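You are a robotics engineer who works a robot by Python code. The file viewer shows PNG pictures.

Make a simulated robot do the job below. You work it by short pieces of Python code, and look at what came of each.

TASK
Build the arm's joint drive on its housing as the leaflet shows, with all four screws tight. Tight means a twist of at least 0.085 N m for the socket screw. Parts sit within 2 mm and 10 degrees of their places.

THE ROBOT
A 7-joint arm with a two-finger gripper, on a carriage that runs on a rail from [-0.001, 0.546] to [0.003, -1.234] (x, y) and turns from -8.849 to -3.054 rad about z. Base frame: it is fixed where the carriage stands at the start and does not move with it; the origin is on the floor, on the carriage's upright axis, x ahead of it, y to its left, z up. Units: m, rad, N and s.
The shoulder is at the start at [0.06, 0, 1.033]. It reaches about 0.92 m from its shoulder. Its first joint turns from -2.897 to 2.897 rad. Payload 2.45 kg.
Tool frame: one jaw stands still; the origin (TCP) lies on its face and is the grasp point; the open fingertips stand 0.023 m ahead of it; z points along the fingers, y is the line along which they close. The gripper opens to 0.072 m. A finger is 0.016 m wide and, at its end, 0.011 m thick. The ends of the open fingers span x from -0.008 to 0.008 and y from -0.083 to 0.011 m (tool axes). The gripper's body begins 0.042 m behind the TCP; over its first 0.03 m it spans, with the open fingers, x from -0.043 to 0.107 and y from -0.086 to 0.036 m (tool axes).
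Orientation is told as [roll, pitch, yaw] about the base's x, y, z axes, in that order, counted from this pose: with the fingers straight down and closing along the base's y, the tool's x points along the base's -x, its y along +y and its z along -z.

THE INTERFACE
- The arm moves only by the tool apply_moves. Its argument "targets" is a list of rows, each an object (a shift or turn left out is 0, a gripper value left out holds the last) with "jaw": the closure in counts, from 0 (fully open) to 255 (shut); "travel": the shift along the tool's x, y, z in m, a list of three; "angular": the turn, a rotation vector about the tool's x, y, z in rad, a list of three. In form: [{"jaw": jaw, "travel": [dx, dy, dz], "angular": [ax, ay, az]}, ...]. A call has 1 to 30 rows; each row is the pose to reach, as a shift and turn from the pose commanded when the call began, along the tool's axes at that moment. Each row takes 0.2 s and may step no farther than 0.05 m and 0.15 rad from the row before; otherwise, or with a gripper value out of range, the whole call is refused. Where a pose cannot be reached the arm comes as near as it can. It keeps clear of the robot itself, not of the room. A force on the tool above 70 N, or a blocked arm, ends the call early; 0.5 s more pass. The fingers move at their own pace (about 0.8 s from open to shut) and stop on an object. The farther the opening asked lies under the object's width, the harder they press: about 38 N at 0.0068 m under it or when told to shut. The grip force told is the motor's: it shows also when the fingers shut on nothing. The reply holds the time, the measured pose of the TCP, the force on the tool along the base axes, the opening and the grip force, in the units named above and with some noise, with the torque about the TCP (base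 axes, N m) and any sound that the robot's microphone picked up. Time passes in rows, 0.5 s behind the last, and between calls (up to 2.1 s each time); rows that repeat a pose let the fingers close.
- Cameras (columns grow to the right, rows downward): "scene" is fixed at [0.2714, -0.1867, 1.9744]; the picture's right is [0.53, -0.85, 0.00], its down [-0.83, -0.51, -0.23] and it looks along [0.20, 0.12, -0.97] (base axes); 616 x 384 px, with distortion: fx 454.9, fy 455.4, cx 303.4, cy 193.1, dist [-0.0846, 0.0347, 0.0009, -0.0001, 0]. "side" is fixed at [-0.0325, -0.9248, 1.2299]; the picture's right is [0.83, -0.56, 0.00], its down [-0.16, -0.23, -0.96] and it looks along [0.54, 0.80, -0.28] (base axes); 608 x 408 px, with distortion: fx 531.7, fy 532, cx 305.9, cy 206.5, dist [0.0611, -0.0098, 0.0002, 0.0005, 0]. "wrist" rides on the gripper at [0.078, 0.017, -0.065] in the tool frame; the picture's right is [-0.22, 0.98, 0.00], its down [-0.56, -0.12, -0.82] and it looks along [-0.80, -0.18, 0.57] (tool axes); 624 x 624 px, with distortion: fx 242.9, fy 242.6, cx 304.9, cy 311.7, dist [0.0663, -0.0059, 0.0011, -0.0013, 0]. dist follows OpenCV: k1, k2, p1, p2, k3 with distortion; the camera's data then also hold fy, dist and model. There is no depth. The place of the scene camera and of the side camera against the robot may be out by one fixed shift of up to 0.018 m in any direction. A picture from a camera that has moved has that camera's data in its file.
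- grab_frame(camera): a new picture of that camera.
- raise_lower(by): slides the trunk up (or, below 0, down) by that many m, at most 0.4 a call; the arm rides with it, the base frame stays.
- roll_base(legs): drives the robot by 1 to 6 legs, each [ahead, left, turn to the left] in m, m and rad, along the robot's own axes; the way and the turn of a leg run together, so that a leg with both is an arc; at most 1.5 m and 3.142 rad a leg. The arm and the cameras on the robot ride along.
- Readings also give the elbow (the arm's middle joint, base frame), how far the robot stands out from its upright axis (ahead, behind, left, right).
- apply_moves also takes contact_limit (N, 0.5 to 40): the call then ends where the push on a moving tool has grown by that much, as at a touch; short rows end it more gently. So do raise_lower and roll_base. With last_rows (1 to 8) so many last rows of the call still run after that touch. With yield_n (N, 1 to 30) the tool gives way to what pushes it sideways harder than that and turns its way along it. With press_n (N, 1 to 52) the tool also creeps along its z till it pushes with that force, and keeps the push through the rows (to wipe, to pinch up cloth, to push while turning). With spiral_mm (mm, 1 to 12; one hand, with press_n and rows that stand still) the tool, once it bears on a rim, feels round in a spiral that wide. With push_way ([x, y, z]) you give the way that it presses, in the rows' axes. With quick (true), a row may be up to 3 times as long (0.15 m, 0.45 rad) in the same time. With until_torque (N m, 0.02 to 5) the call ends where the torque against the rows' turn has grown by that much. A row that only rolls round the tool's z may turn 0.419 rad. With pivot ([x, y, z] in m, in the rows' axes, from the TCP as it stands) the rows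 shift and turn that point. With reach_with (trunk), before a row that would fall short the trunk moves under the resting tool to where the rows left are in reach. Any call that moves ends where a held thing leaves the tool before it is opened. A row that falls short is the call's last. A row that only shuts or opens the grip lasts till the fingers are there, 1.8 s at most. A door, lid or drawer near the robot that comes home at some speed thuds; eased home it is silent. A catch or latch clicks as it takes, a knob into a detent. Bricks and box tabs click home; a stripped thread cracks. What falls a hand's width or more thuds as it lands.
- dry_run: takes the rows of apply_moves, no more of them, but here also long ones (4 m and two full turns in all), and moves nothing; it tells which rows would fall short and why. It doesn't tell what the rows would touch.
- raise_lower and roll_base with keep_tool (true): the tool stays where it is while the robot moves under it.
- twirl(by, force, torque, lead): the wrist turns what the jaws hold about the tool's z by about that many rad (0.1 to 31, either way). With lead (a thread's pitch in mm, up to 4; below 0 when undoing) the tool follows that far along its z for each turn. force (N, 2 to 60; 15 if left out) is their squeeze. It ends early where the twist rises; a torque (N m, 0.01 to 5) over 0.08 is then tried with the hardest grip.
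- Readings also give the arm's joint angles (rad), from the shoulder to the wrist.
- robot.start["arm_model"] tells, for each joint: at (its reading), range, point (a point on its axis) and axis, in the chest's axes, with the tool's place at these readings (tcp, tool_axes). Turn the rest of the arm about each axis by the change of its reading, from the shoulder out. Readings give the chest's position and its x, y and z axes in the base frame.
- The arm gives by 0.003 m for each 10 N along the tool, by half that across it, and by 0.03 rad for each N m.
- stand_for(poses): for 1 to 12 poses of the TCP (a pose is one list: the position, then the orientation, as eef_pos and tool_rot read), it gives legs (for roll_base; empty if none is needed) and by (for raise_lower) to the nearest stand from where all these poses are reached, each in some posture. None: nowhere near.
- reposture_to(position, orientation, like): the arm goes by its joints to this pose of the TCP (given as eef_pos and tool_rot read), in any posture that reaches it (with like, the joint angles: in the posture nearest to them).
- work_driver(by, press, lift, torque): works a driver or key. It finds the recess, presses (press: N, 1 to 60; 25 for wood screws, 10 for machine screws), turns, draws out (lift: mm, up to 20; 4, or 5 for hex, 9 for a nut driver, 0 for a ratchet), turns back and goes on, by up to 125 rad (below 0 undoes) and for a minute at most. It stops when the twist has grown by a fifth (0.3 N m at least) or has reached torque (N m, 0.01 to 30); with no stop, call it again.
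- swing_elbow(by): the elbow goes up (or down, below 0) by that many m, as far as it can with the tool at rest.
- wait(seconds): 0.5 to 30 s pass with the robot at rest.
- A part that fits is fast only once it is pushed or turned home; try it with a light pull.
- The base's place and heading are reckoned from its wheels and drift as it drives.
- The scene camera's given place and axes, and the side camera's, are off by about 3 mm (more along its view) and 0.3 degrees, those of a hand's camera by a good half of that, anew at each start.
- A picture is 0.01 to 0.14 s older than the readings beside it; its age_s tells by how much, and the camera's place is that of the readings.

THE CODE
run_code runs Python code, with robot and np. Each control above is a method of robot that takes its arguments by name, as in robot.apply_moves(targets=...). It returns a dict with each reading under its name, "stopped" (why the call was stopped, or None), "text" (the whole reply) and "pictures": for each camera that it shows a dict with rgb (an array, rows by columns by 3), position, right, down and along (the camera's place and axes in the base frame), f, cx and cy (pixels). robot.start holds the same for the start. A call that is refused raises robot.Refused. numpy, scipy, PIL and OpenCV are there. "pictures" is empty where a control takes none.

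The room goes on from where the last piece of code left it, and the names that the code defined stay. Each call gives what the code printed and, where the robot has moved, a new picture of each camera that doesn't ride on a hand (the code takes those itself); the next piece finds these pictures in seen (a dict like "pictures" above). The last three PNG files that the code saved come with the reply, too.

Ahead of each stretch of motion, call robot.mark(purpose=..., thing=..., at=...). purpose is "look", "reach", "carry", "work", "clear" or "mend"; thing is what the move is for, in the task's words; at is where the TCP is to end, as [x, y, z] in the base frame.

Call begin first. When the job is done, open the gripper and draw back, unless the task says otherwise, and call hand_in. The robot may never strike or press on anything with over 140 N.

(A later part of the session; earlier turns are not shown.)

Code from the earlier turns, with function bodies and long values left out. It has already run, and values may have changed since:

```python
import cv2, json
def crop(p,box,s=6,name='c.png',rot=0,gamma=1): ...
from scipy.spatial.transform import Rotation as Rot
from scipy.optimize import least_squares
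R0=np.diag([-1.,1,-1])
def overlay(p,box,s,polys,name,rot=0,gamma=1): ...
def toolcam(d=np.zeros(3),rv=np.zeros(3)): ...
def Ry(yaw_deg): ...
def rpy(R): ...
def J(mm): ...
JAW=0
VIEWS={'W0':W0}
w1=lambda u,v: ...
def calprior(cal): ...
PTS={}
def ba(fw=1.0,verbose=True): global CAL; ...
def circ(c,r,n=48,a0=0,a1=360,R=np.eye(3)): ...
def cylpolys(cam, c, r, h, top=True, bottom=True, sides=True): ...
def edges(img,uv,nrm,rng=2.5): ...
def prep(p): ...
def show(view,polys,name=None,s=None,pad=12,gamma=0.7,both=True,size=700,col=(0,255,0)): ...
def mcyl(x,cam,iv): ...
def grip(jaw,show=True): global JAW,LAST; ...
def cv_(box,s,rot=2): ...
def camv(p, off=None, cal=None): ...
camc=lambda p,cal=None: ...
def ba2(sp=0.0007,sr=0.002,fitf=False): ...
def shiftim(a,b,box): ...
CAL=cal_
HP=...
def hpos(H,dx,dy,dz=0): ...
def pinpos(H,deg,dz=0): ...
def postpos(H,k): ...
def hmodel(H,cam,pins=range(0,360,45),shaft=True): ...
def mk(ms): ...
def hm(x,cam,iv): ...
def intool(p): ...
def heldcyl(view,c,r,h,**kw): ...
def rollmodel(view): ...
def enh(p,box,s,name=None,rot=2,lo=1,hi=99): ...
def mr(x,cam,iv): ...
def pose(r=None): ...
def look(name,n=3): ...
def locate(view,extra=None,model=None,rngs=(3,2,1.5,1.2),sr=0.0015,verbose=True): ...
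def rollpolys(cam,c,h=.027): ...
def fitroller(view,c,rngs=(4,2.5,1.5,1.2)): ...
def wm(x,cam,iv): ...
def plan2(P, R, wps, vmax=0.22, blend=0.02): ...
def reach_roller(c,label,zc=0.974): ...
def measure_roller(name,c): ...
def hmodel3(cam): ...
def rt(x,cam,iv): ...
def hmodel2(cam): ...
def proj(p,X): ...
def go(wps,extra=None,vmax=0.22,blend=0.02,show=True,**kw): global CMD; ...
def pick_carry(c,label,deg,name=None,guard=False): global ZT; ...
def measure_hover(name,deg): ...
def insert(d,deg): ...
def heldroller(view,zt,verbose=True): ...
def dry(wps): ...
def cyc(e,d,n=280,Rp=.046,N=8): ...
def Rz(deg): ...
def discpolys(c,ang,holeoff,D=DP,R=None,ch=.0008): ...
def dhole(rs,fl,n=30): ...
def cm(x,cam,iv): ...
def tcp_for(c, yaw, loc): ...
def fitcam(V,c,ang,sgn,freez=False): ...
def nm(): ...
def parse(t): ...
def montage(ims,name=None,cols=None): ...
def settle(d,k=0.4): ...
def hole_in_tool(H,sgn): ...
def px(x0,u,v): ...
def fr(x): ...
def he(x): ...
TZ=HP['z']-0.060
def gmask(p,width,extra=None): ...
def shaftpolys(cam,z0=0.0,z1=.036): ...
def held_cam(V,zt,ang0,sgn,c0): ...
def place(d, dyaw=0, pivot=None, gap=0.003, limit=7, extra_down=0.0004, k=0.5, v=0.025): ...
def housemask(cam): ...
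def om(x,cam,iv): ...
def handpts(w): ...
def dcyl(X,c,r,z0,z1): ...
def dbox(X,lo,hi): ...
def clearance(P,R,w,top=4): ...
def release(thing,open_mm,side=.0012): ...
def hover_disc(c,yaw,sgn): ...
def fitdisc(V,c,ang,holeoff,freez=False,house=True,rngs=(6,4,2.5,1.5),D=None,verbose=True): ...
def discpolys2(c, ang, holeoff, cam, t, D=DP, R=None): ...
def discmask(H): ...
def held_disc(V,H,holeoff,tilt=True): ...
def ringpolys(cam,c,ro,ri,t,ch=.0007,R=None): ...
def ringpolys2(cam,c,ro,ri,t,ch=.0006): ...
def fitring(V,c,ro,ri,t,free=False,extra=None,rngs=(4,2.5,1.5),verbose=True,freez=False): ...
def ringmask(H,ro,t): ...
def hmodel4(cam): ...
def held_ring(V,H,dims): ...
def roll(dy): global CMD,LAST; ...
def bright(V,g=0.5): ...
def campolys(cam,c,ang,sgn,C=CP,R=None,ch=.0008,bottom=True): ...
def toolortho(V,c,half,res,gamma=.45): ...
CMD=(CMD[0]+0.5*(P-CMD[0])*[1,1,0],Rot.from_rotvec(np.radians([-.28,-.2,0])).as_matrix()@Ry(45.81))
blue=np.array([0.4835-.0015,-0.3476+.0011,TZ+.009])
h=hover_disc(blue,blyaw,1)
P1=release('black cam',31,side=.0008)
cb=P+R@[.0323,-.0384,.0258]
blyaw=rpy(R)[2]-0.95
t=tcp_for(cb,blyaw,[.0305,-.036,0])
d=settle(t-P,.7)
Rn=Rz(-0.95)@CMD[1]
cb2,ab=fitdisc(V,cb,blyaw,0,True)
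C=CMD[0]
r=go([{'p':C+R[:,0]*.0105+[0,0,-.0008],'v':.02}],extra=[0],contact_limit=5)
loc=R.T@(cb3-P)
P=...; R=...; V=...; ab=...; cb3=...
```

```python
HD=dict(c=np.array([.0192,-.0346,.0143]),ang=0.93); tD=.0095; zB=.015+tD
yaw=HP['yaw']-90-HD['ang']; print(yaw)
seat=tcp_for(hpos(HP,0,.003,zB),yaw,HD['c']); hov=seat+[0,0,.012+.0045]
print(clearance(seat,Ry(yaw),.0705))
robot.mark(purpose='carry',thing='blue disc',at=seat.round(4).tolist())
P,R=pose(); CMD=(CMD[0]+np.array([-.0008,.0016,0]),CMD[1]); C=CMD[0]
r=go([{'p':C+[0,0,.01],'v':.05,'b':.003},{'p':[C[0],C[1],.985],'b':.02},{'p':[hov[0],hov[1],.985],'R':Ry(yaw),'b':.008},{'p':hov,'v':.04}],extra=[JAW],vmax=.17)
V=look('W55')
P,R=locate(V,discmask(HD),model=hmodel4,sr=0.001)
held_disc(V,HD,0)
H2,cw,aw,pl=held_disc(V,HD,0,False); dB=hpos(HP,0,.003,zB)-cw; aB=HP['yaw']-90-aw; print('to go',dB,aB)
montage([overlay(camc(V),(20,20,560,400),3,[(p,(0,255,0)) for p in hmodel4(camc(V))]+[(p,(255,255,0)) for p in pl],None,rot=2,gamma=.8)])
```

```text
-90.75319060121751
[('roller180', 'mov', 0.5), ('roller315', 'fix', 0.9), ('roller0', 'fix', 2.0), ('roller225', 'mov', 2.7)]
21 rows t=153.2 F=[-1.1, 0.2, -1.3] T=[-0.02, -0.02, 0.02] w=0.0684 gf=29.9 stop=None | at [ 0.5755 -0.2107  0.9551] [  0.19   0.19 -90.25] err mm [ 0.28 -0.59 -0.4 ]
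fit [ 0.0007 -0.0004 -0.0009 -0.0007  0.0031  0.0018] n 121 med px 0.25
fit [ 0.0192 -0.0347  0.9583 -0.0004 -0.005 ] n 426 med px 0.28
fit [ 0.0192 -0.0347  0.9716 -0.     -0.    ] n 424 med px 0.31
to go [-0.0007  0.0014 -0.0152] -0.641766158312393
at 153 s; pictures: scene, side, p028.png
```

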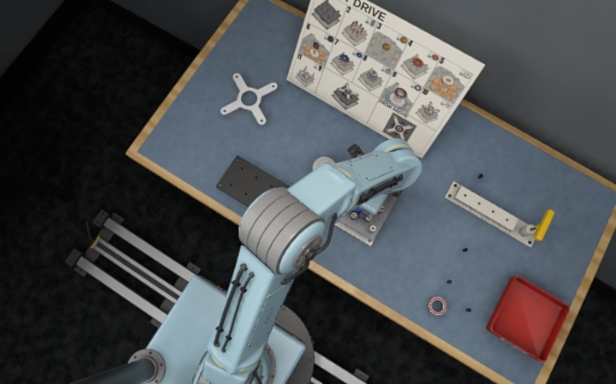

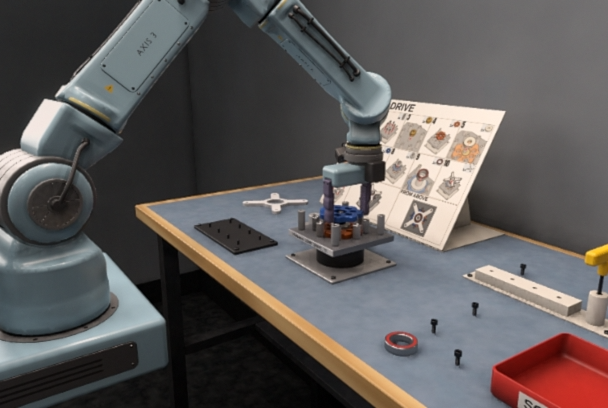

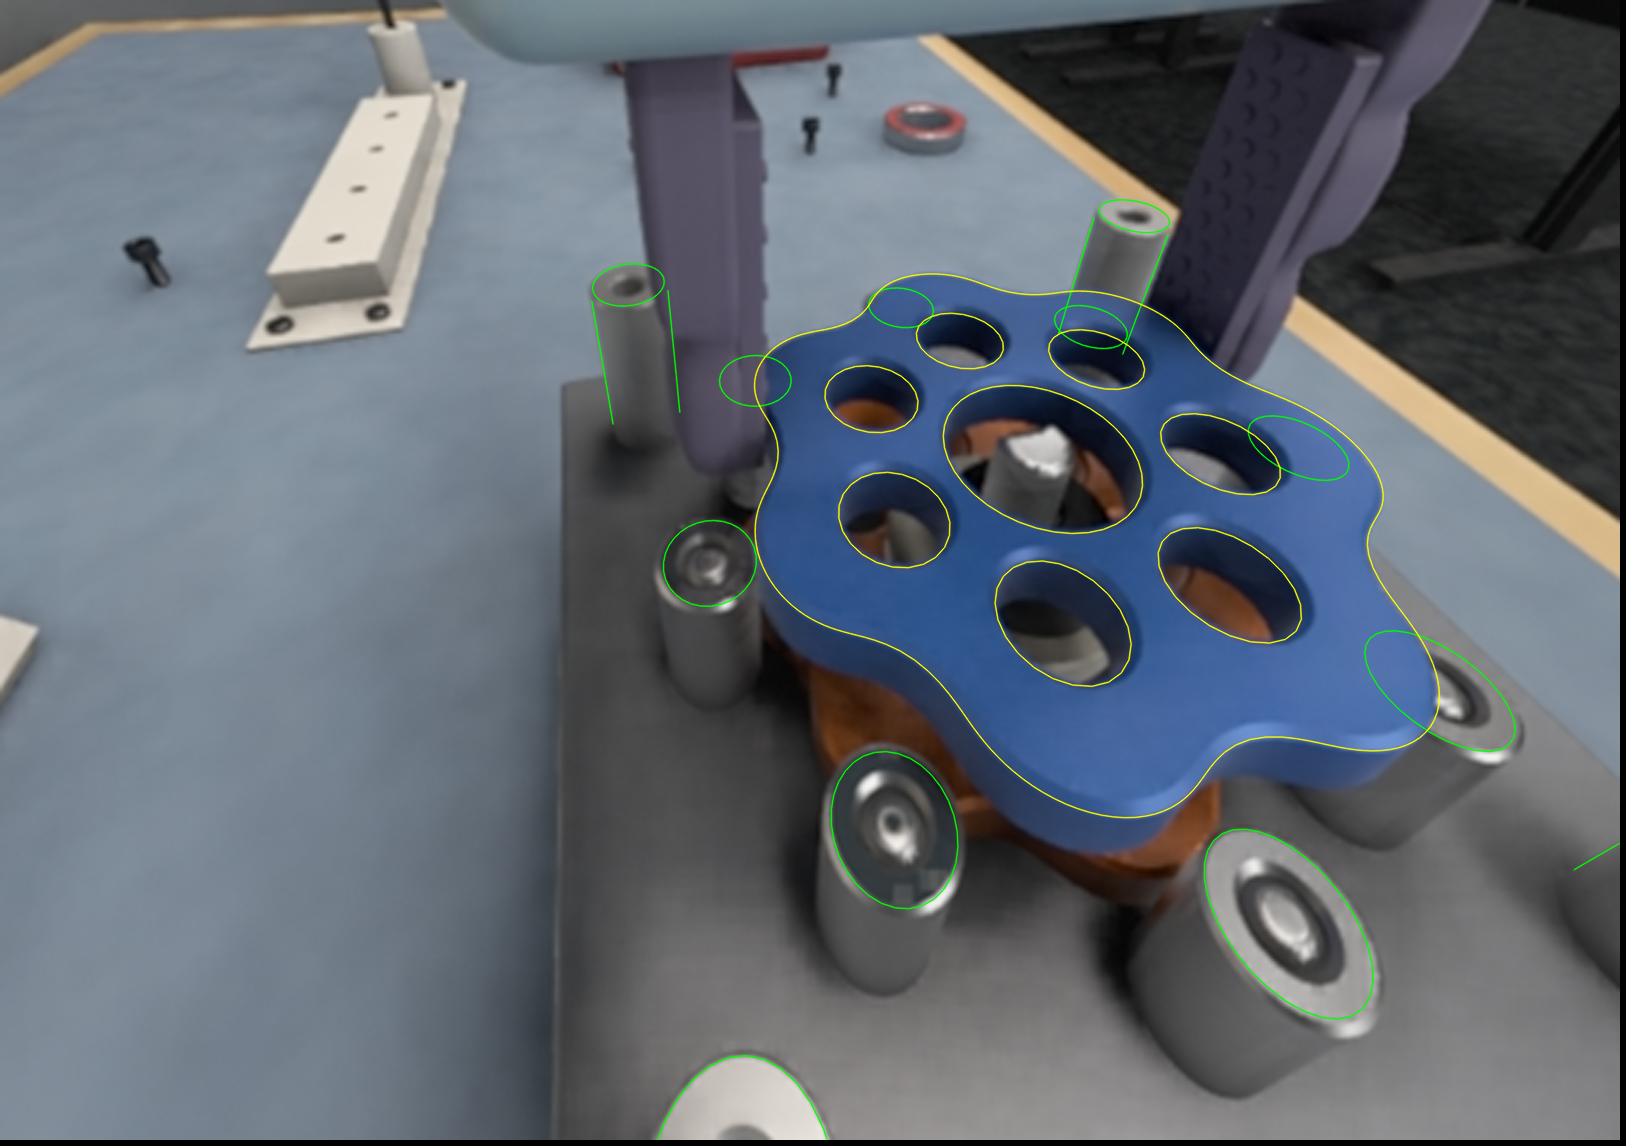

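```python
_gmask=gmask; XM=[None]
def gmask(p,width,extra=None):
    m=_gmask(p,width,extra)
    return m|XM[0] if XM[0] is not None else m
def disc_pixels(H):
    cam=toolcam(CAL[:3],CAL[3:6]); m=np.zeros((624,624),np.uint8)
    for dz in (0,.005,.0095):
        pts=H['c']+[0,0,dz]+(cyc(.003,.0074)@Rz(H['ang']).T)@R0.T; cv2.fillPoly(m,[np.round(proj(cam,pts)).astype(np.int32)],1)
    return cv2.dilate(m,np.ones((7,7),np.uint8))
def loc_disc(V,H):
    XM[0]=disc_pixels(H); P,R=locate(V,None,model=hmodel4,sr=0.001); XM[0]=None
    H2,cw,aw,pl=held_disc(V,H,0,False); dB=hpos(HP,0,.003,zB)-cw; aB=HP['yaw']-90-aw; print('to go',dB,aB); return cw,dB,aB,pl
cw,dB2,aB2,pl=loc_disc(V,HD)
if np.linalg.norm((dB2-dB)[:2])<.0008:
    r=place(dB2,aB2*0.65,cw,gap=.003,limit=4,extra_down=0.0,v=.015,k=.6)
    V=look('W56'); cw,dB,aB,pl=loc_disc(V,HD)
    montage([overlay(camc(V),(20,20,560,400),3,[(p,(255,255,0)) for p in pl],None,rot=2,gamma=.8)])
```

```text
fit [ 0.0008 -0.0005 -0.0015 -0.0001  0.0089  0.0015] n 160 med px 0.26
fit [ 0.0192 -0.0347  0.9716 -0.     -0.    ] n 424 med px 0.31
to go [-0.0007  0.0014 -0.0149] -0.6245528480638995
7 rows t=155.0 F=[0.4, 0.3, 0.1] T=[0.01, 0.0, -0.01] w=0.0684 gf=30.0 stop=None | at [ 0.5741 -0.2097  0.9406] [ -0.14   0.58 -90.84] err mm [-0.46 -0.45 -0.09]
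went down mm 14.6 of 14.9
fit [ 0.0008  0.0003  0.0001  0.0154 -0.0019  0.0098] n 211 med px 0.34
fit [ 0.0192 -0.0347  1.026  -0.     -0.    ] n 415 med px 0.34
to go [ 0.0006 -0.0009 -0.0022] -0.5795497607436886
at 155 s; pictures: scene, side, p029.png
```

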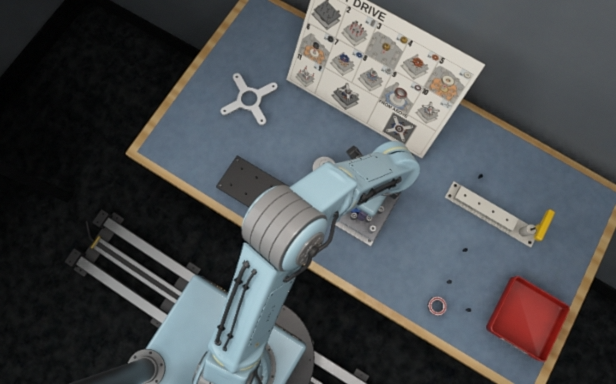

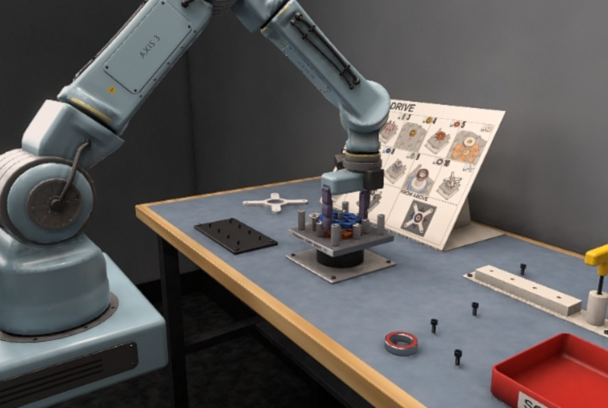

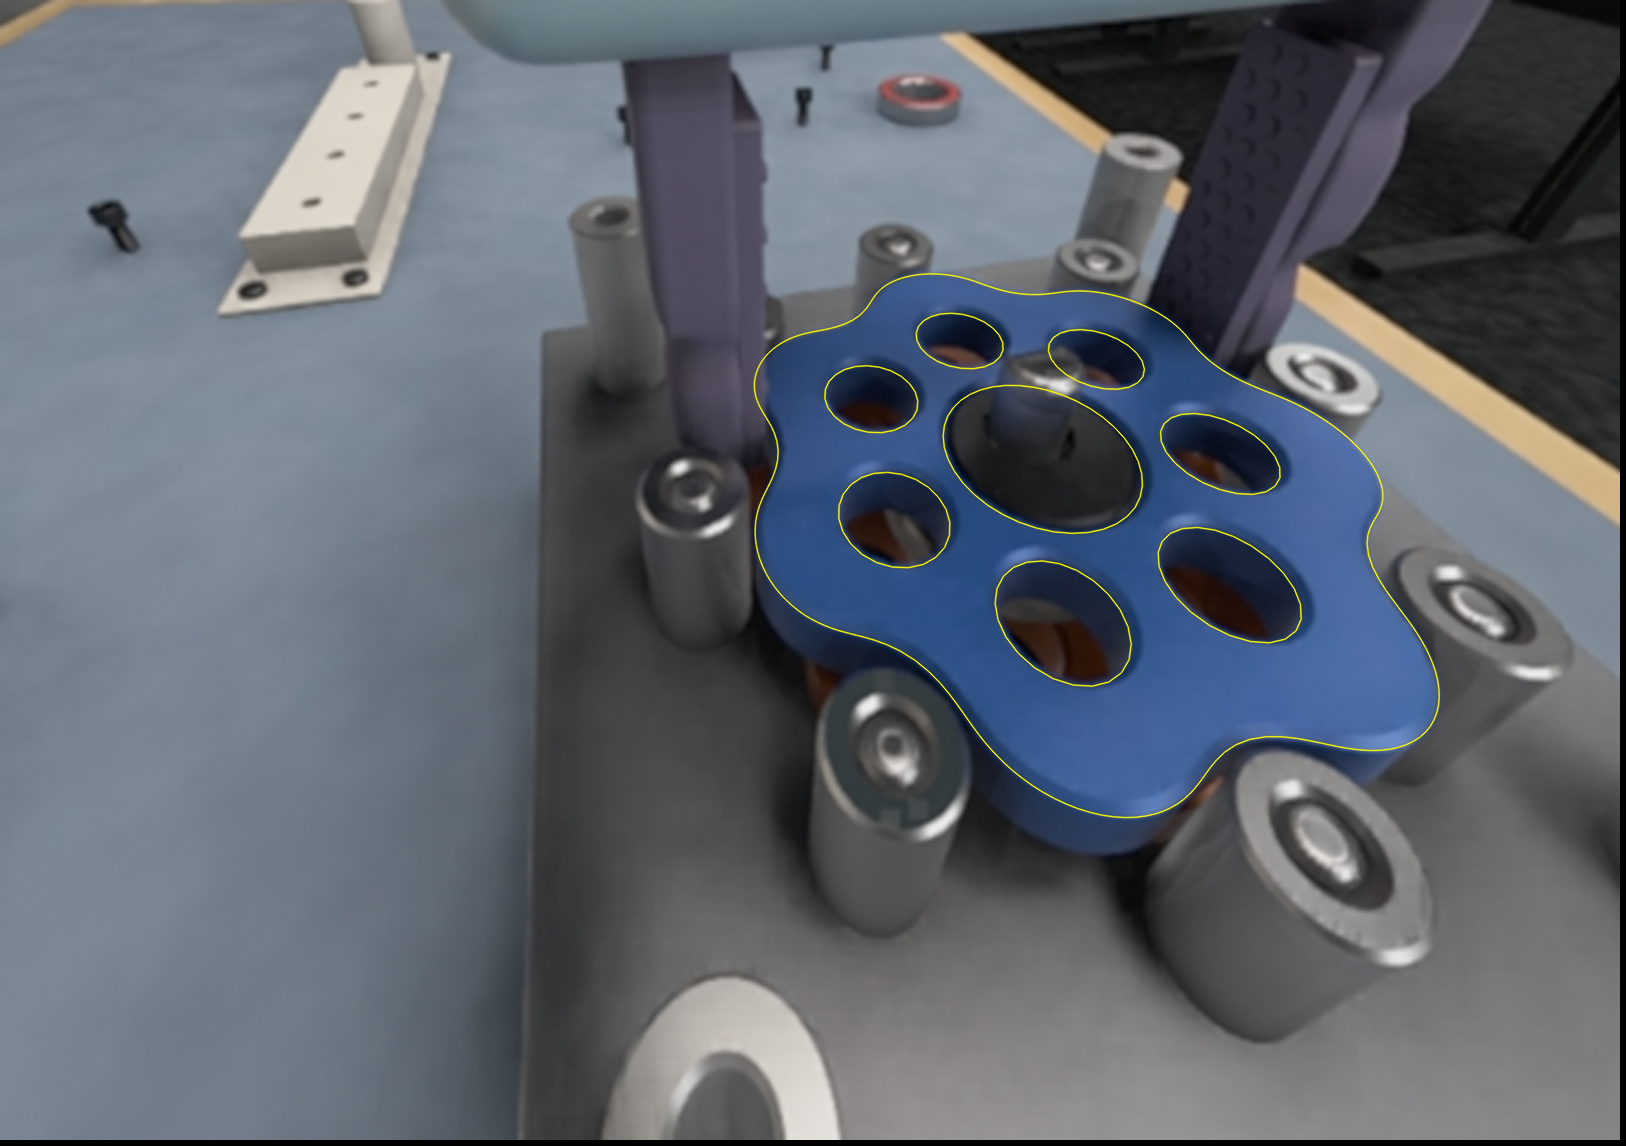

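```python
def fitedges(model,x0,views,rngs=(3,2,1.5,1.2),prior=None,gmin=3,mask=None,verbose=True):
    cams=[camc(v) for v in views]; x=np.array(x0,float)
    for rng in rngs:
        data=[]; fs=max(0.35,rng/4)
        for iv,(v,cam) in enumerate(zip(views,cams)):
            pls=[proj(cam,pl) for pl in model(x,cam,iv)]
            uv=np.concatenate(pls); tg=np.concatenate([np.gradient(pl,axis=0) for pl in pls]); n=np.stack([-tg[:,1],tg[:,0]],1); n/=np.linalg.norm(n,axis=1)[:,None]+1e-12
            e,g=edges(prep(v),uv,n,rng); w=np.clip((g-gmin)/8,0,1)
            if mask is not None: w=w*mask(uv,iv)
            data.append((e,n,w))
        def raw(y): return np.concatenate([(((proj(cam,np.concatenate(model(y,cam,iv)))-e)*n).sum(1)*w) for iv,(cam,(e,n,w)) in enumerate(zip(cams,data))])
        def f(y):
            r=raw(y); o=[np.sign(r)*fs*np.sqrt(np.log1p((r/fs)**2))]
            if prior is not None: o.append(np.atleast_1d(prior(y)))
            return np.concatenate(o)
        x=least_squares(f,x,x_scale='jac').x
    W=np.concatenate([d[2] for d in data]); res=raw(x)[W>0.3]
    if verbose: print('fit',x.round(5),'n',len(res),'med px',np.median(np.abs(res)).round(2))
    return x
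r=go({'p':CMD[0]+[0,0,-.0022],'v':.008},contact_limit=3.5)
V=look('W57'); loc_disc(V,HD)
hub=PTS['hub']; print(hub)
ims=[]
for k_ in ('W16','W17','W20','W21','W4','W10','W24','W6'):
    v=VIEWS[k_]; ims.append(show(v,[circ(hub,.013),circ(hub-[0,0,.021],.03),circ(np.r_[hub[:2],TZ],.027)],both=False,size=560,gamma=.6))
montage(ims,cols=3)
```

```text
2 rows t=156.1 F=[-0.2, -0.1, 0.1] T=[0.0, -0.01, 0.01] w=0.0684 gf=29.9 stop=stopped in row 2: the force on the tool changed by as much as was asked; the commanded pose now lies on the row's line, as far along as the tool got | at [ 0.5748 -0.2097  0.941 ] [ -0.03   0.56 -90.81] err mm [ 0.23 -0.46  2.55]
fit [ 0.0004 -0.0001 -0.0011 -0.0005  0.0005  0.0022] n 247 med px 0.26
fit [ 0.0192 -0.0347  1.0205 -0.     -0.    ] n 418 med px 0.36
to go [ 0.0002 -0.0004 -0.0011] -0.16499524966434365
[ 0.5711 -0.0687  0.8965]
at 156 s; pictures: scene, side, p030.png
```

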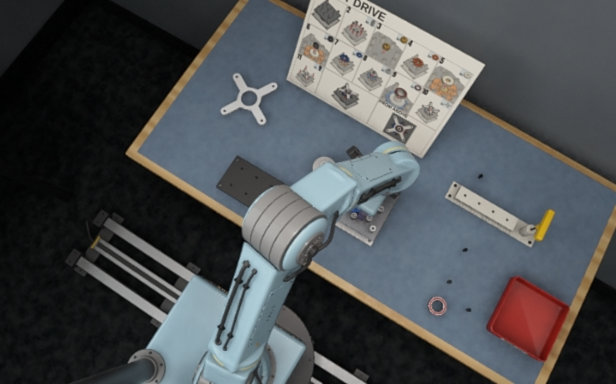

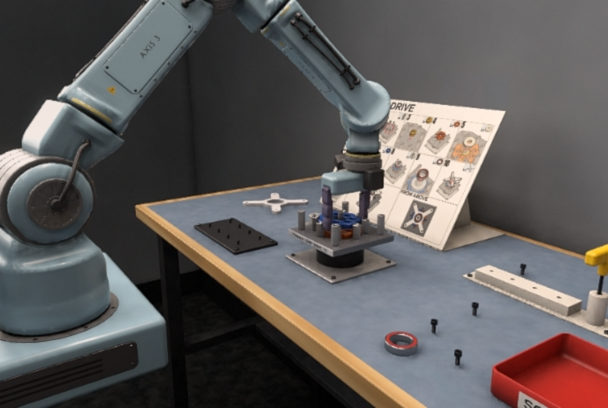

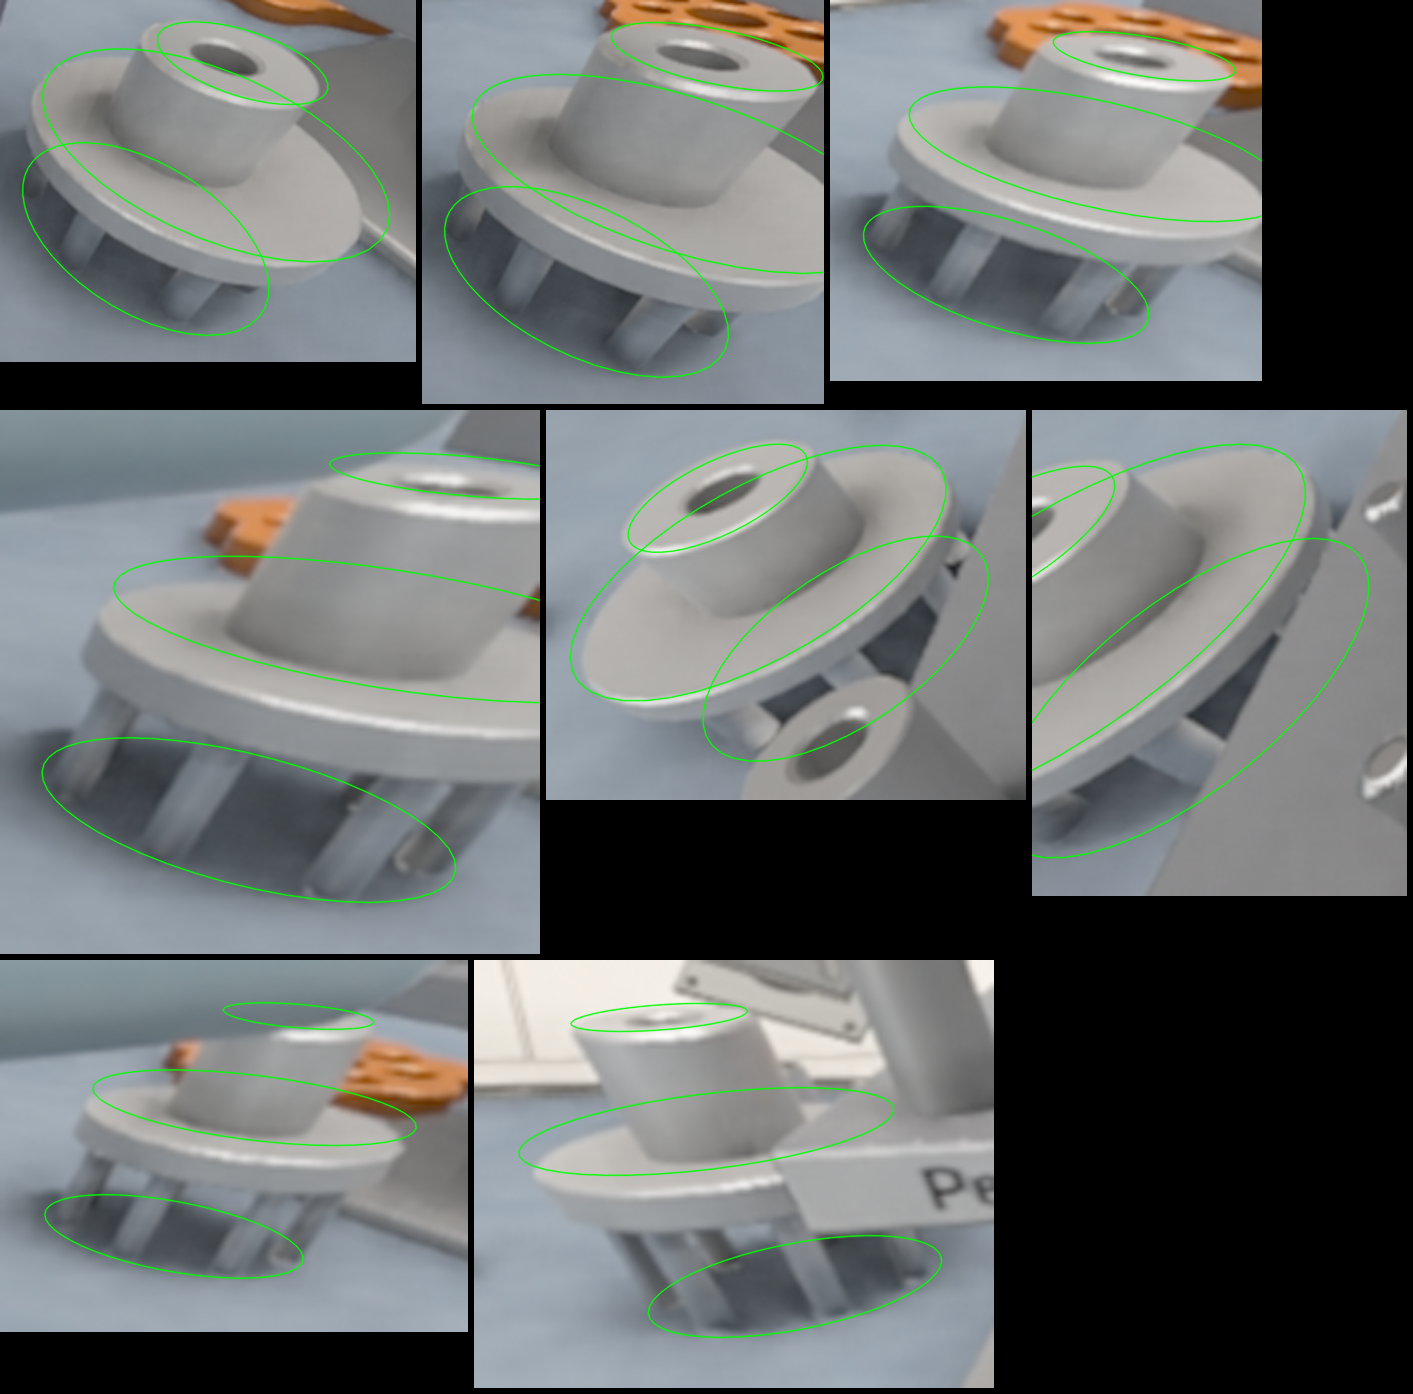

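```python
HB=dict(rb=.0128,hb=.0235,rf=.0295,tf=.006,Rp=.0235,rp=.003,lp=.026,ri=.0053)
def hubpolys(cam,c,ang,B=HB,pins=True,R=None):
    c=np.array(c); ch=.0006
    out=[circ(c-[0,0,ch*.3],B['rb']-ch*.5,32),circ(c-[0,0,ch],B['ri'],20)]+cylpolys(cam,c-[0,0,.001],B['rb'],B['hb']-.001,top=False)
    f=c-[0,0,B['hb']]
    out+=[circ(f-[0,0,ch*.3],B['rf']-ch*.5,60)]+cylpolys(cam,f,B['rf']-ch*.4,B['tf']-ch*.4,top=False,sides=False)
    if pins:
        for k in range(7):
            a=np.radians(ang+k*360/7); p=f+[B['Rp']*np.cos(a),B['Rp']*np.sin(a),-B['tf']]
            out+=cylpolys(cam,p,B['rp'],B['lp']-.001,top=False,bottom=False)
    return out
def hubvis(cam,c,ang,B=HB):
    # 1 where a model point is not hidden by the flange or boss
    X=np.concatenate(hubpolys(cam,c,ang,B)); o=cam['position']; vis=np.ones(len(X))
    for z0,z1,rr in ((c[2]-B['hb']-B['tf'],c[2]-B['hb'],B['rf']),(c[2]-B['hb'],c[2],B['rb'])):
        for zz in np.linspace(z0,z1,8):
            t=(zz-X[:,2])/(o[2]-X[:,2]); Q=X+t[:,None]*(o-X)
            vis[(t>0.012)&(np.linalg.norm(Q[:,:2]-c[:2],axis=1)<rr+(0.001 if rr==B['rf'] else 0)*(X[:,2]<z0-.001)-0.0003)]=0
    return vis
vk=('W16','W17','W20','W21','W24','W6'); vs=[VIEWS[k] for k in vk]
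for v in vs: v.setdefault('width',.0235)
ms=[gmask(v,v['width'])|(housemask(camc(v)) if k=='W6' else 0) for k,v in zip(vk,vs)]
c0=np.array([0.5718,-0.0675,0.8955])
# scan the pins' angle by edge strength
sc_=[]
for a in np.arange(0,51.4,2):
    tot=0
    for v,m in zip(vs,ms):
        cam=camc(v); pls=hubpolys(cam,c0,a); uv=[proj(cam,p) for p in pls]; tg=np.concatenate([np.gradient(p,axis=0) for p in uv]); uv=np.concatenate(uv)
        n=np.stack([-tg[:,1],tg[:,0]],1); n/=np.linalg.norm(n,axis=1)[:,None]
        e,g=edges(prep(v),uv,n,1.5); w=hubvis(cam,c0,a)*mk([m])(uv,0); tot+=(np.minimum(g,15)*w)[-14*16:].sum()
    sc_.append((round(tot),a))
print(sorted(sc_)[::-1][:6]); a0=max(sc_)[1]
keys=['rb','hb','rf','tf','ri','Rp','rp']
def hm_(x,cam,iv):
    B=dict(HB); B.update(zip(keys,x[4:11])); return hubpolys(cam,x[:3]+x[11+3*iv:14+3*iv],x[3],B)
vis=[hubvis(camc(v),c0,a0) for v in vs]
x=fitedges(hm_,np.r_[c0,a0,[HB[k] for k in keys],np.zeros(18)],vs,rngs=(5,3,2,1.5),mask=lambda uv,iv:mk(ms)(uv,iv)*vis[iv],prior=lambda y:np.r_[y[11:]/0.001,(y[9]-.0235)/0.0002])
xh=x.copy()
montage([show(v,hm_(x,camc(v),i),both=False,size=600,gamma=.6) for i,v in enumerate(vs)],cols=3)
```

```text
[(7085, np.float64(8.0)), (7000, np.float64(10.0)), (6077, np.float64(12.0)), (5739, np.float64(6.0)), (5460, np.float64(44.0)), (5242, np.float64(42.0))]
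fit [ 0.5718 -0.0686  0.8957  6.8125  0.0138  0.0243  0.0303  0.0073  0.0052  0.0234  0.0031  0.0008  0.0007  0.0004  0.0003 -0.0002  0.      0.
 -0.      0.0001 -0.0007  0.0001 -0.0005 -0.0006 -0.0006 -0.0004  0.0001  0.0001  0.0003] n 1389 med px 0.24
at 156 s; pictures: p031.png
```

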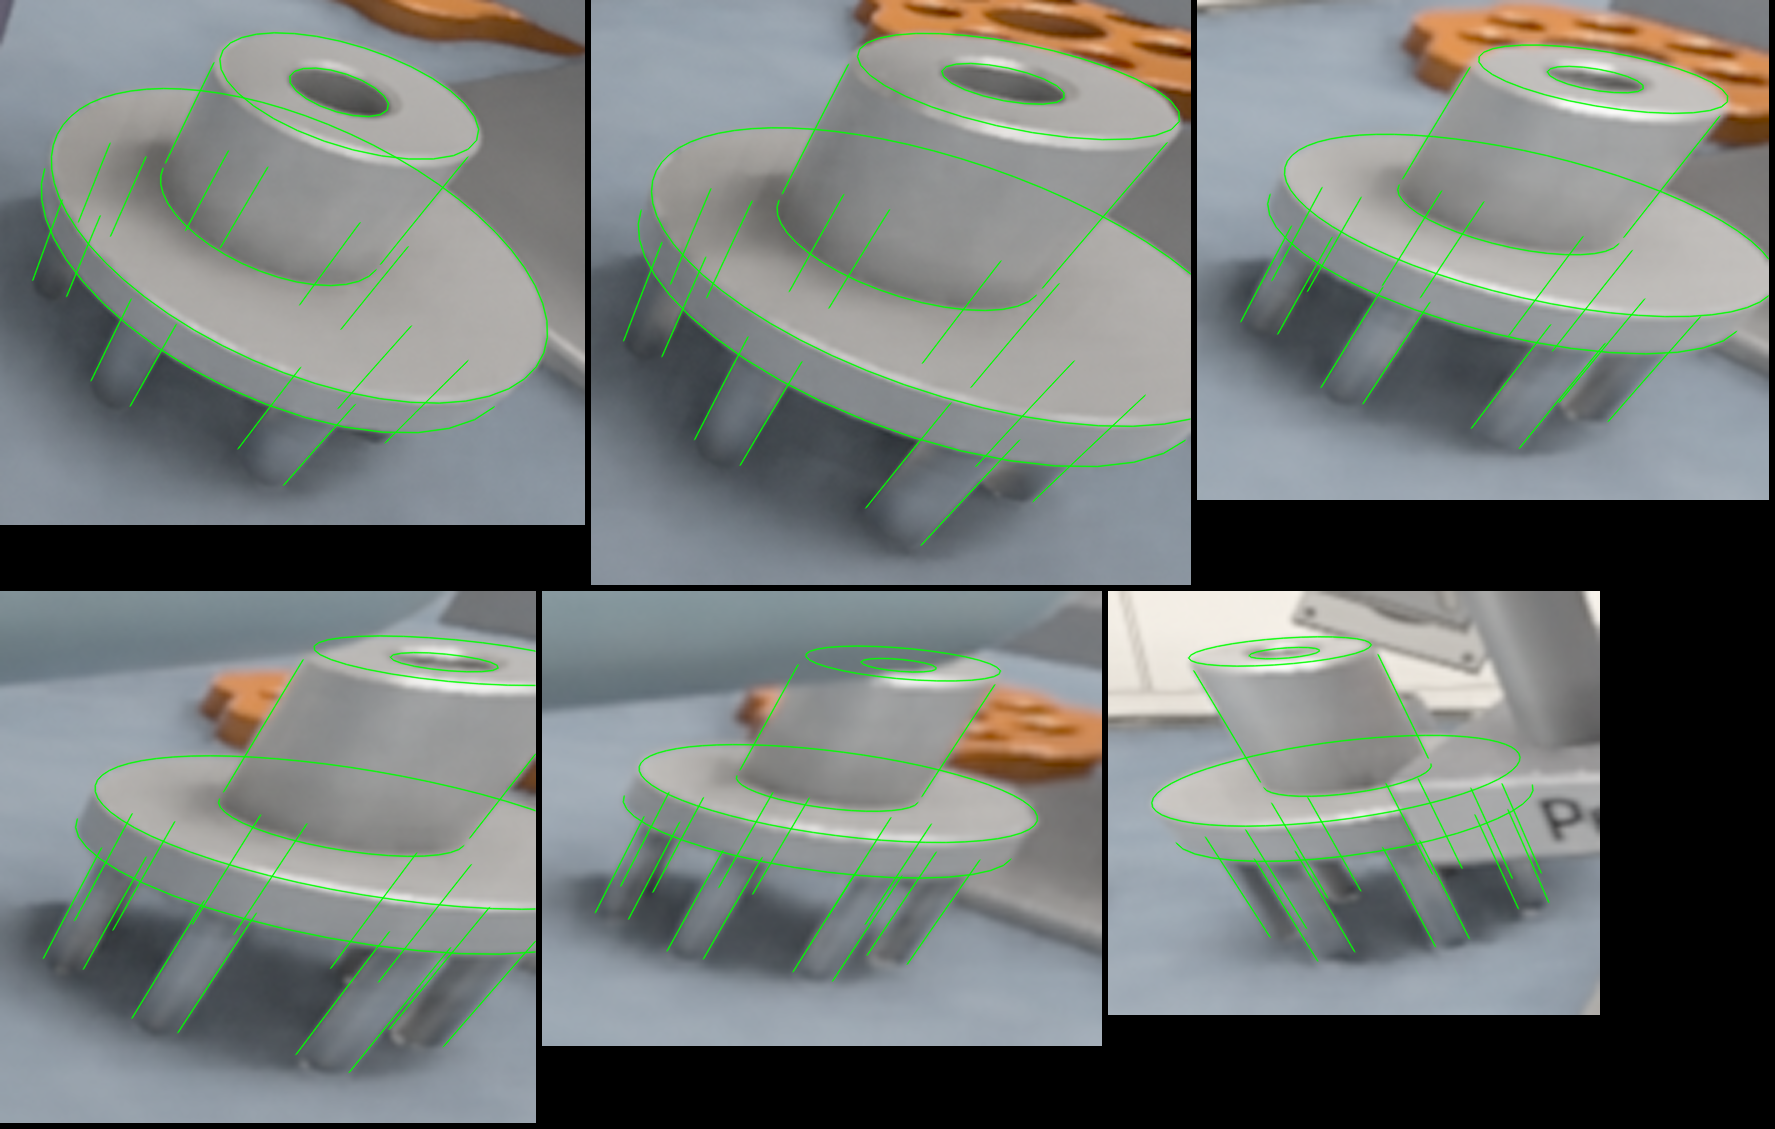

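```python
HB.update(zip(keys,xh[4:11])); HB['lp']=.024
hubc=xh[:3].copy(); huba=xh[3]; hyaw=-90
P,R=pose(); CMD=(np.r_[CMD[0][:2]+0.5*(P-CMD[0])[:2],P[2]-.0003],Rot.from_rotvec(np.radians([.35,0,0])).as_matrix()@CMD[1])
g=tcp_for(hubc,hyaw,[0,-.016,.007]); h=g+[0,0,.023]
P1=release('blue disc',72,side=.0006)
robot.mark(purpose='reach',thing='hub',at=g.round(4).tolist())
r=go([{'p':P1+[0,0,.001],'v':.01,'b':.0003},{'p':P1+[0,0,.013],'v':.03,'b':.001},{'p':[P1[0],P1[1],.978],'b':.008},{'p':[P1[0],P1[1]+.04,.978],'R':Ry(hyaw),'b':.005},{'p':[h[0],h[1],.978],'b':.025,'jaw':J(38)},{'p':h,'v':.08}],extra=[J(38)])
V=look('W58')
def fithub(V,c,ang,freez=False,pins=True,extra=None,rngs=(5,3,2,1.5),verbose=True):
    m=gmask(V,V['width'],extra); vis=hubvis(camc(V),c,ang)
    x=fitedges(lambda x,cam,iv:hubpolys(cam,x[:3],x[3]),np.r_[c,ang],[V],rngs=rngs,mask=lambda uv,iv:mk([m])(uv,0)*vis,prior=lambda y:np.r_[(y[2]-c[2])/(1 if freez else 1e-6),(y[3]-ang)/5],verbose=verbose)
    return x[:3],x[3]
P,R=pose()
for fz in (True,False):
    ch_,ah=fithub(V,hubc,huba,fz); print(R.T@(ch_-P),ah)
montage([show(V,hubpolys(camc(V),ch_,ah),size=560,gamma=.7),crop(V,(0,0,624,400),1,None,rot=2,gamma=.8)])
```

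```text
13 rows t=159.3 F=[-0.4, -1.2, 0.3] T=[0.02, 0.0, 0.01] w=0.0379 gf=0.0 stop=None | at [ 0.5873 -0.0693  0.9245] [ -0.15  -0.04 -89.89] err mm [-0.44 -0.7  -1.18]
fit [ 0.5719 -0.0683  0.8965  6.6393] n 157 med px 0.22
[ 0.001  -0.0153  0.028 ] 6.639286634815465
fit [ 0.5718 -0.0687  0.8957  6.4883] n 157 med px 0.36
[ 0.0007 -0.0155  0.0289] 6.48832400033037
at 159 s; pictures: scene, side, p032.png
```

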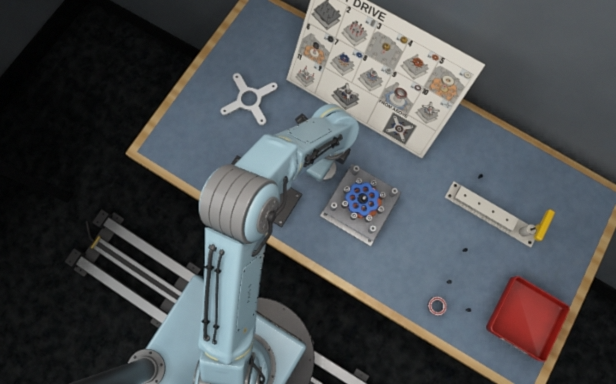

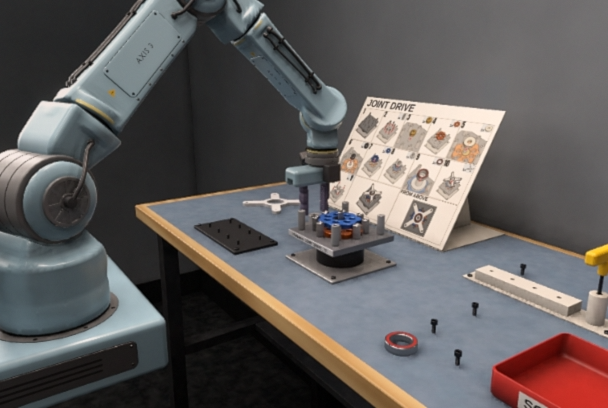

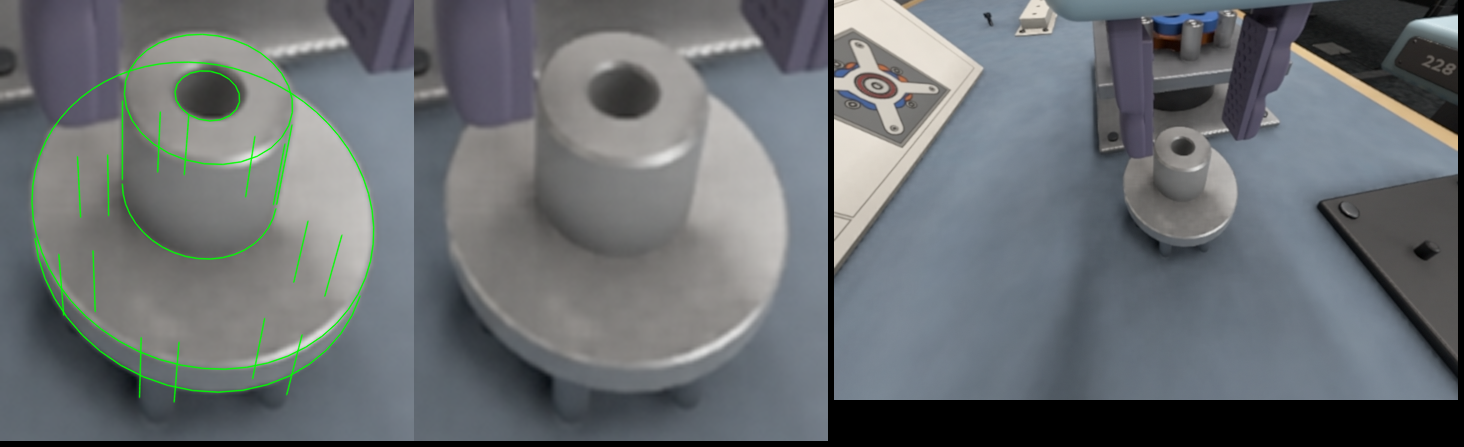

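```python
P,R=pose(); c_=P+R@[.0008,-.0154,.0284]
t=tcp_for(c_,hyaw,[0,-.0145,.007]); d=settle(t-P,.6); C=CMD[0]; ty=Ry(hyaw)[:,1]
r=go([{'p':C+d+ty*.0007+[0,0,.014],'v':.04,'b':.002},{'p':C+d,'v':.04}],extra=[JAW,J(20)])
V=look('W59'); P,R=pose()
for fz in (True,False):
    ch_,ah=fithub(V,np.r_[(P+R@[0,-.0134,0])[:2],0.8960],huba,fz); print(R.T@(ch_-P),ah,ah-rpy(R)[2])
a=show(V,hubpolys(camc(V),ch_,ah),size=560,gamma=.7)
HH=dict(c=R.T@(ch_-P),ang=0.5*(ah+6.7)-rpy(R)[2])
assert 0.024<LAST['width']<0.029 and abs(ah-6.7)<3
yaw=HP['yaw']+270-5*360/7-HH['ang']; print(yaw)
zH=.0255+HB['tf']+HB['hb']
seat=tcp_for(hpos(HP,0,0,zH),yaw,HH['c']); hov=seat+[0,0,.024+.005]
robot.mark(purpose='carry',thing='hub',at=seat.round(4).tolist())
C=CMD[0]; zt=seat[2]+.050
r=go([{'p':[C[0],C[1],zt],'b':.02},{'p':[hov[0],hov[1],zt],'R':Ry(yaw),'b':.008},{'p':hov,'v':.04}],extra=[JAW],vmax=.17)
V=look('W60')
montage([a,crop(V,(40,0,580,400),2,None,rot=2,gamma=.8)])
```

```text
6 rows t=161.5 F=[-0.5, 0.6, -0.8] T=[-0.01, 0.02, -0.03] w=0.0271 gf=37.4 stop=None | at [ 0.5856 -0.069   0.904 ] [ -0.18  -0.09 -89.91] err mm [-1.08 -0.9  -0.34]
fit [ 0.5718 -0.0691  0.8966  6.7716] n 117 med px 0.15
[-0.     -0.0137  0.0074] 6.771603580282443 96.67773171769693
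fit [ 0.5717 -0.0694  0.896   6.7138] n 117 med px 0.26
[-0.0003 -0.0139  0.008 ] 6.713820094714371 96.61994823212885
-83.57908592884634
13 rows t=164.3 F=[-0.4, 0.3, -2.1] T=[0.03, -0.01, 0.03] w=0.0271 gf=37.1 stop=None | at [ 0.5563 -0.1918  0.9929] [ -0.28  -0.09 -83.41] err mm [ 1.6  -0.17 -1.47]
at 164 s; pictures: scene, side, p033.png
```

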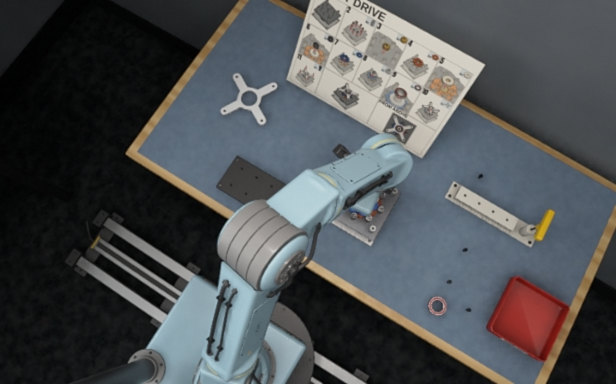

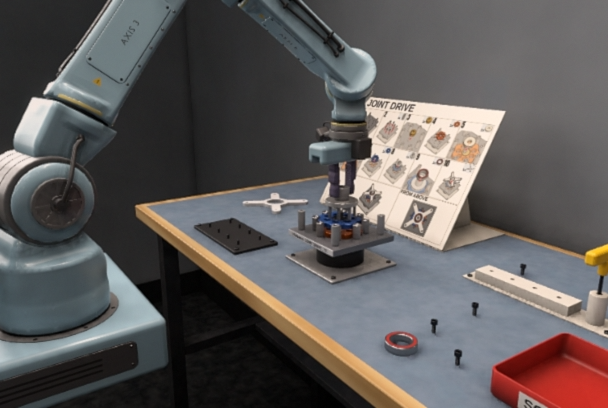

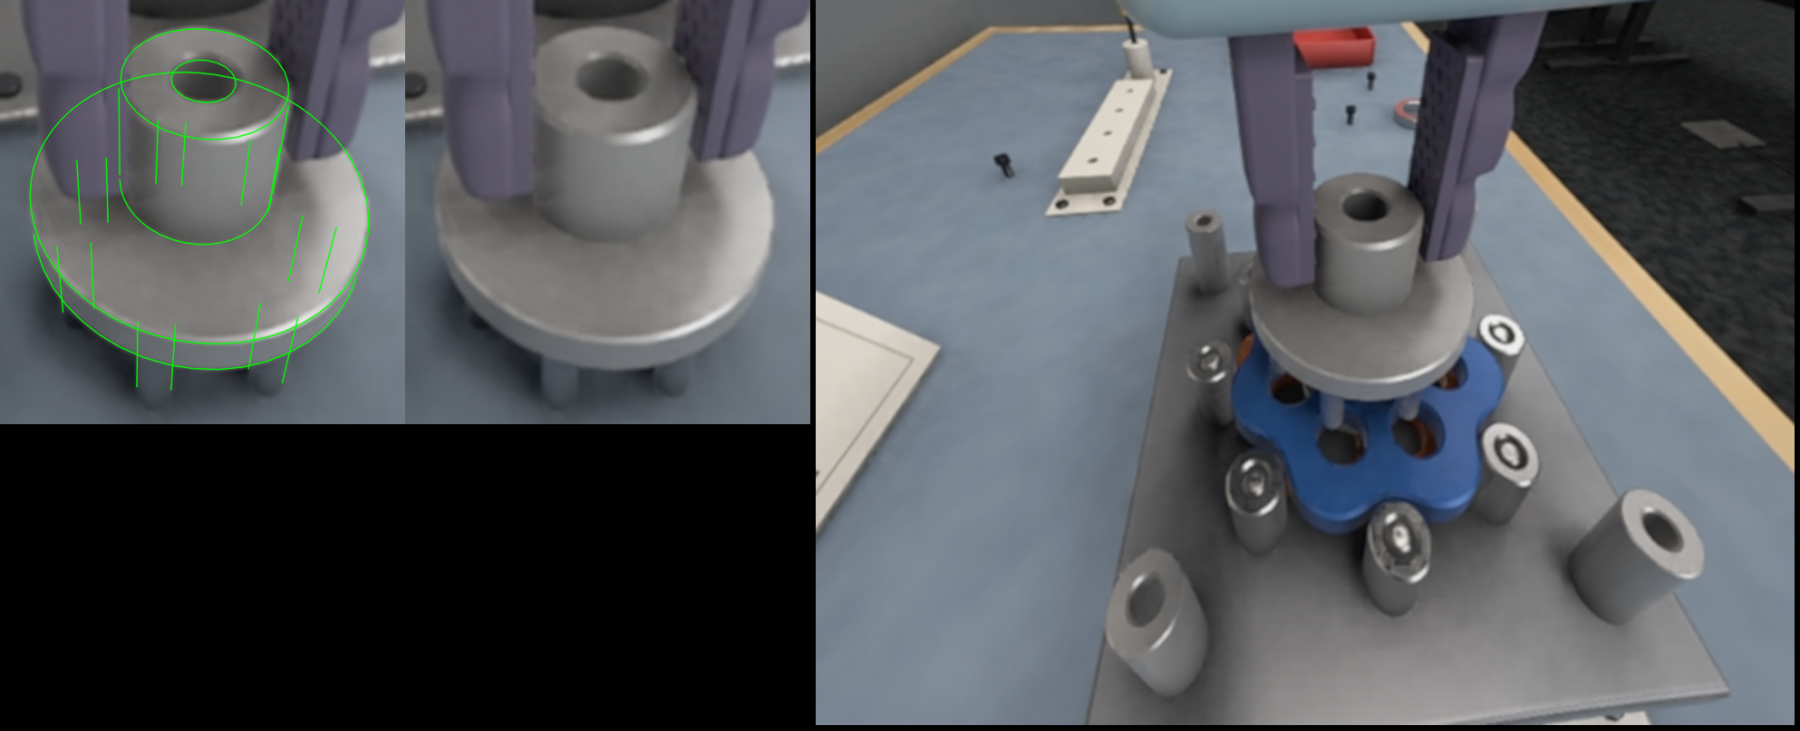

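```python
HH['c']=np.array([-.0001,-.0137,.0076])
def hub_pixels(H,pins=True):
    cam=toolcam(CAL[:3],CAL[3:6]); m=np.zeros((624,624),np.uint8); c=H['c']
    def fill(p): cv2.fillConvexPoly(m,cv2.convexHull(np.round(proj(cam,p)).astype(np.int32)),1)
    fill(np.r_[circ(c,.014),circ(c+[0,0,.024],.014)]); fill(np.r_[circ(c+[0,0,.024],.0305),circ(c+[0,0,.032],.0305)])
    for k in range(7):
        a=np.radians(H['ang']+k*360/7); p=c+R0.T@[.0235*np.cos(a),.0235*np.sin(a),0]; fill(np.r_[circ(p+[0,0,.03],.0032),circ(p+[0,0,.056],.0032)])
    return cv2.dilate(m,np.ones((5,5),np.uint8))
def loc_hub(V):
    XM[0]=hub_pixels(HH); P,R=locate(V,None,model=hmodel4,sr=0.001); XM[0]=None
    ch_,ah=fithub(V,P+R@HH['c'],HH['ang']+rpy(R)[2],False,rngs=(3,2,1.5))
    print('in tool',R.T@(ch_-P),ah-rpy(R)[2]); d=hpos(HP,0,0,zH)-ch_; da=HP['yaw']+270-5*360/7-ah; print('to go',d,da); return ch_,ah,d,da
ch_,ah,dH,aH=loc_hub(V)
XM[0]=hub_pixels(HH)
cbl,abl=fitdisc(V,hpos(HP,0,.003,.0255),-90,0,True,house=False,rngs=(3,2,1.5)); XM[0]=None
print('blue',cbl-hpos(HP,0,0),abl+90-HP['yaw'])
montage([overlay(camc(V),(60,20,540,330),4,[(p,(0,255,0)) for p in hmodel4(camc(V))]+[(p,(255,255,0)) for p in discpolys(cbl,abl,0)]+[(p,(255,0,0)) for p in hubpolys(camc(V),ch_,ah)],None,rot=2,gamma=.8)])
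```

```text
fit [ 0.0004  0.0002 -0.0006  0.      0.0004  0.    ] n 311 med px 0.26
fit [ 0.5429 -0.1933  0.9848 13.4886] n 120 med px 0.16
in tool [-0.0001 -0.0138  0.0076] 96.8970886355805
to go [-0.002  -0.0002 -0.0274] -0.4546520571153163
fit [  0.5402  -0.19     0.9256 -90.3342] n 199 med px 0.18
blue [-0.0008  0.0035  0.0254] -0.5110506315989073
at 164 s; pictures: p034.png
```

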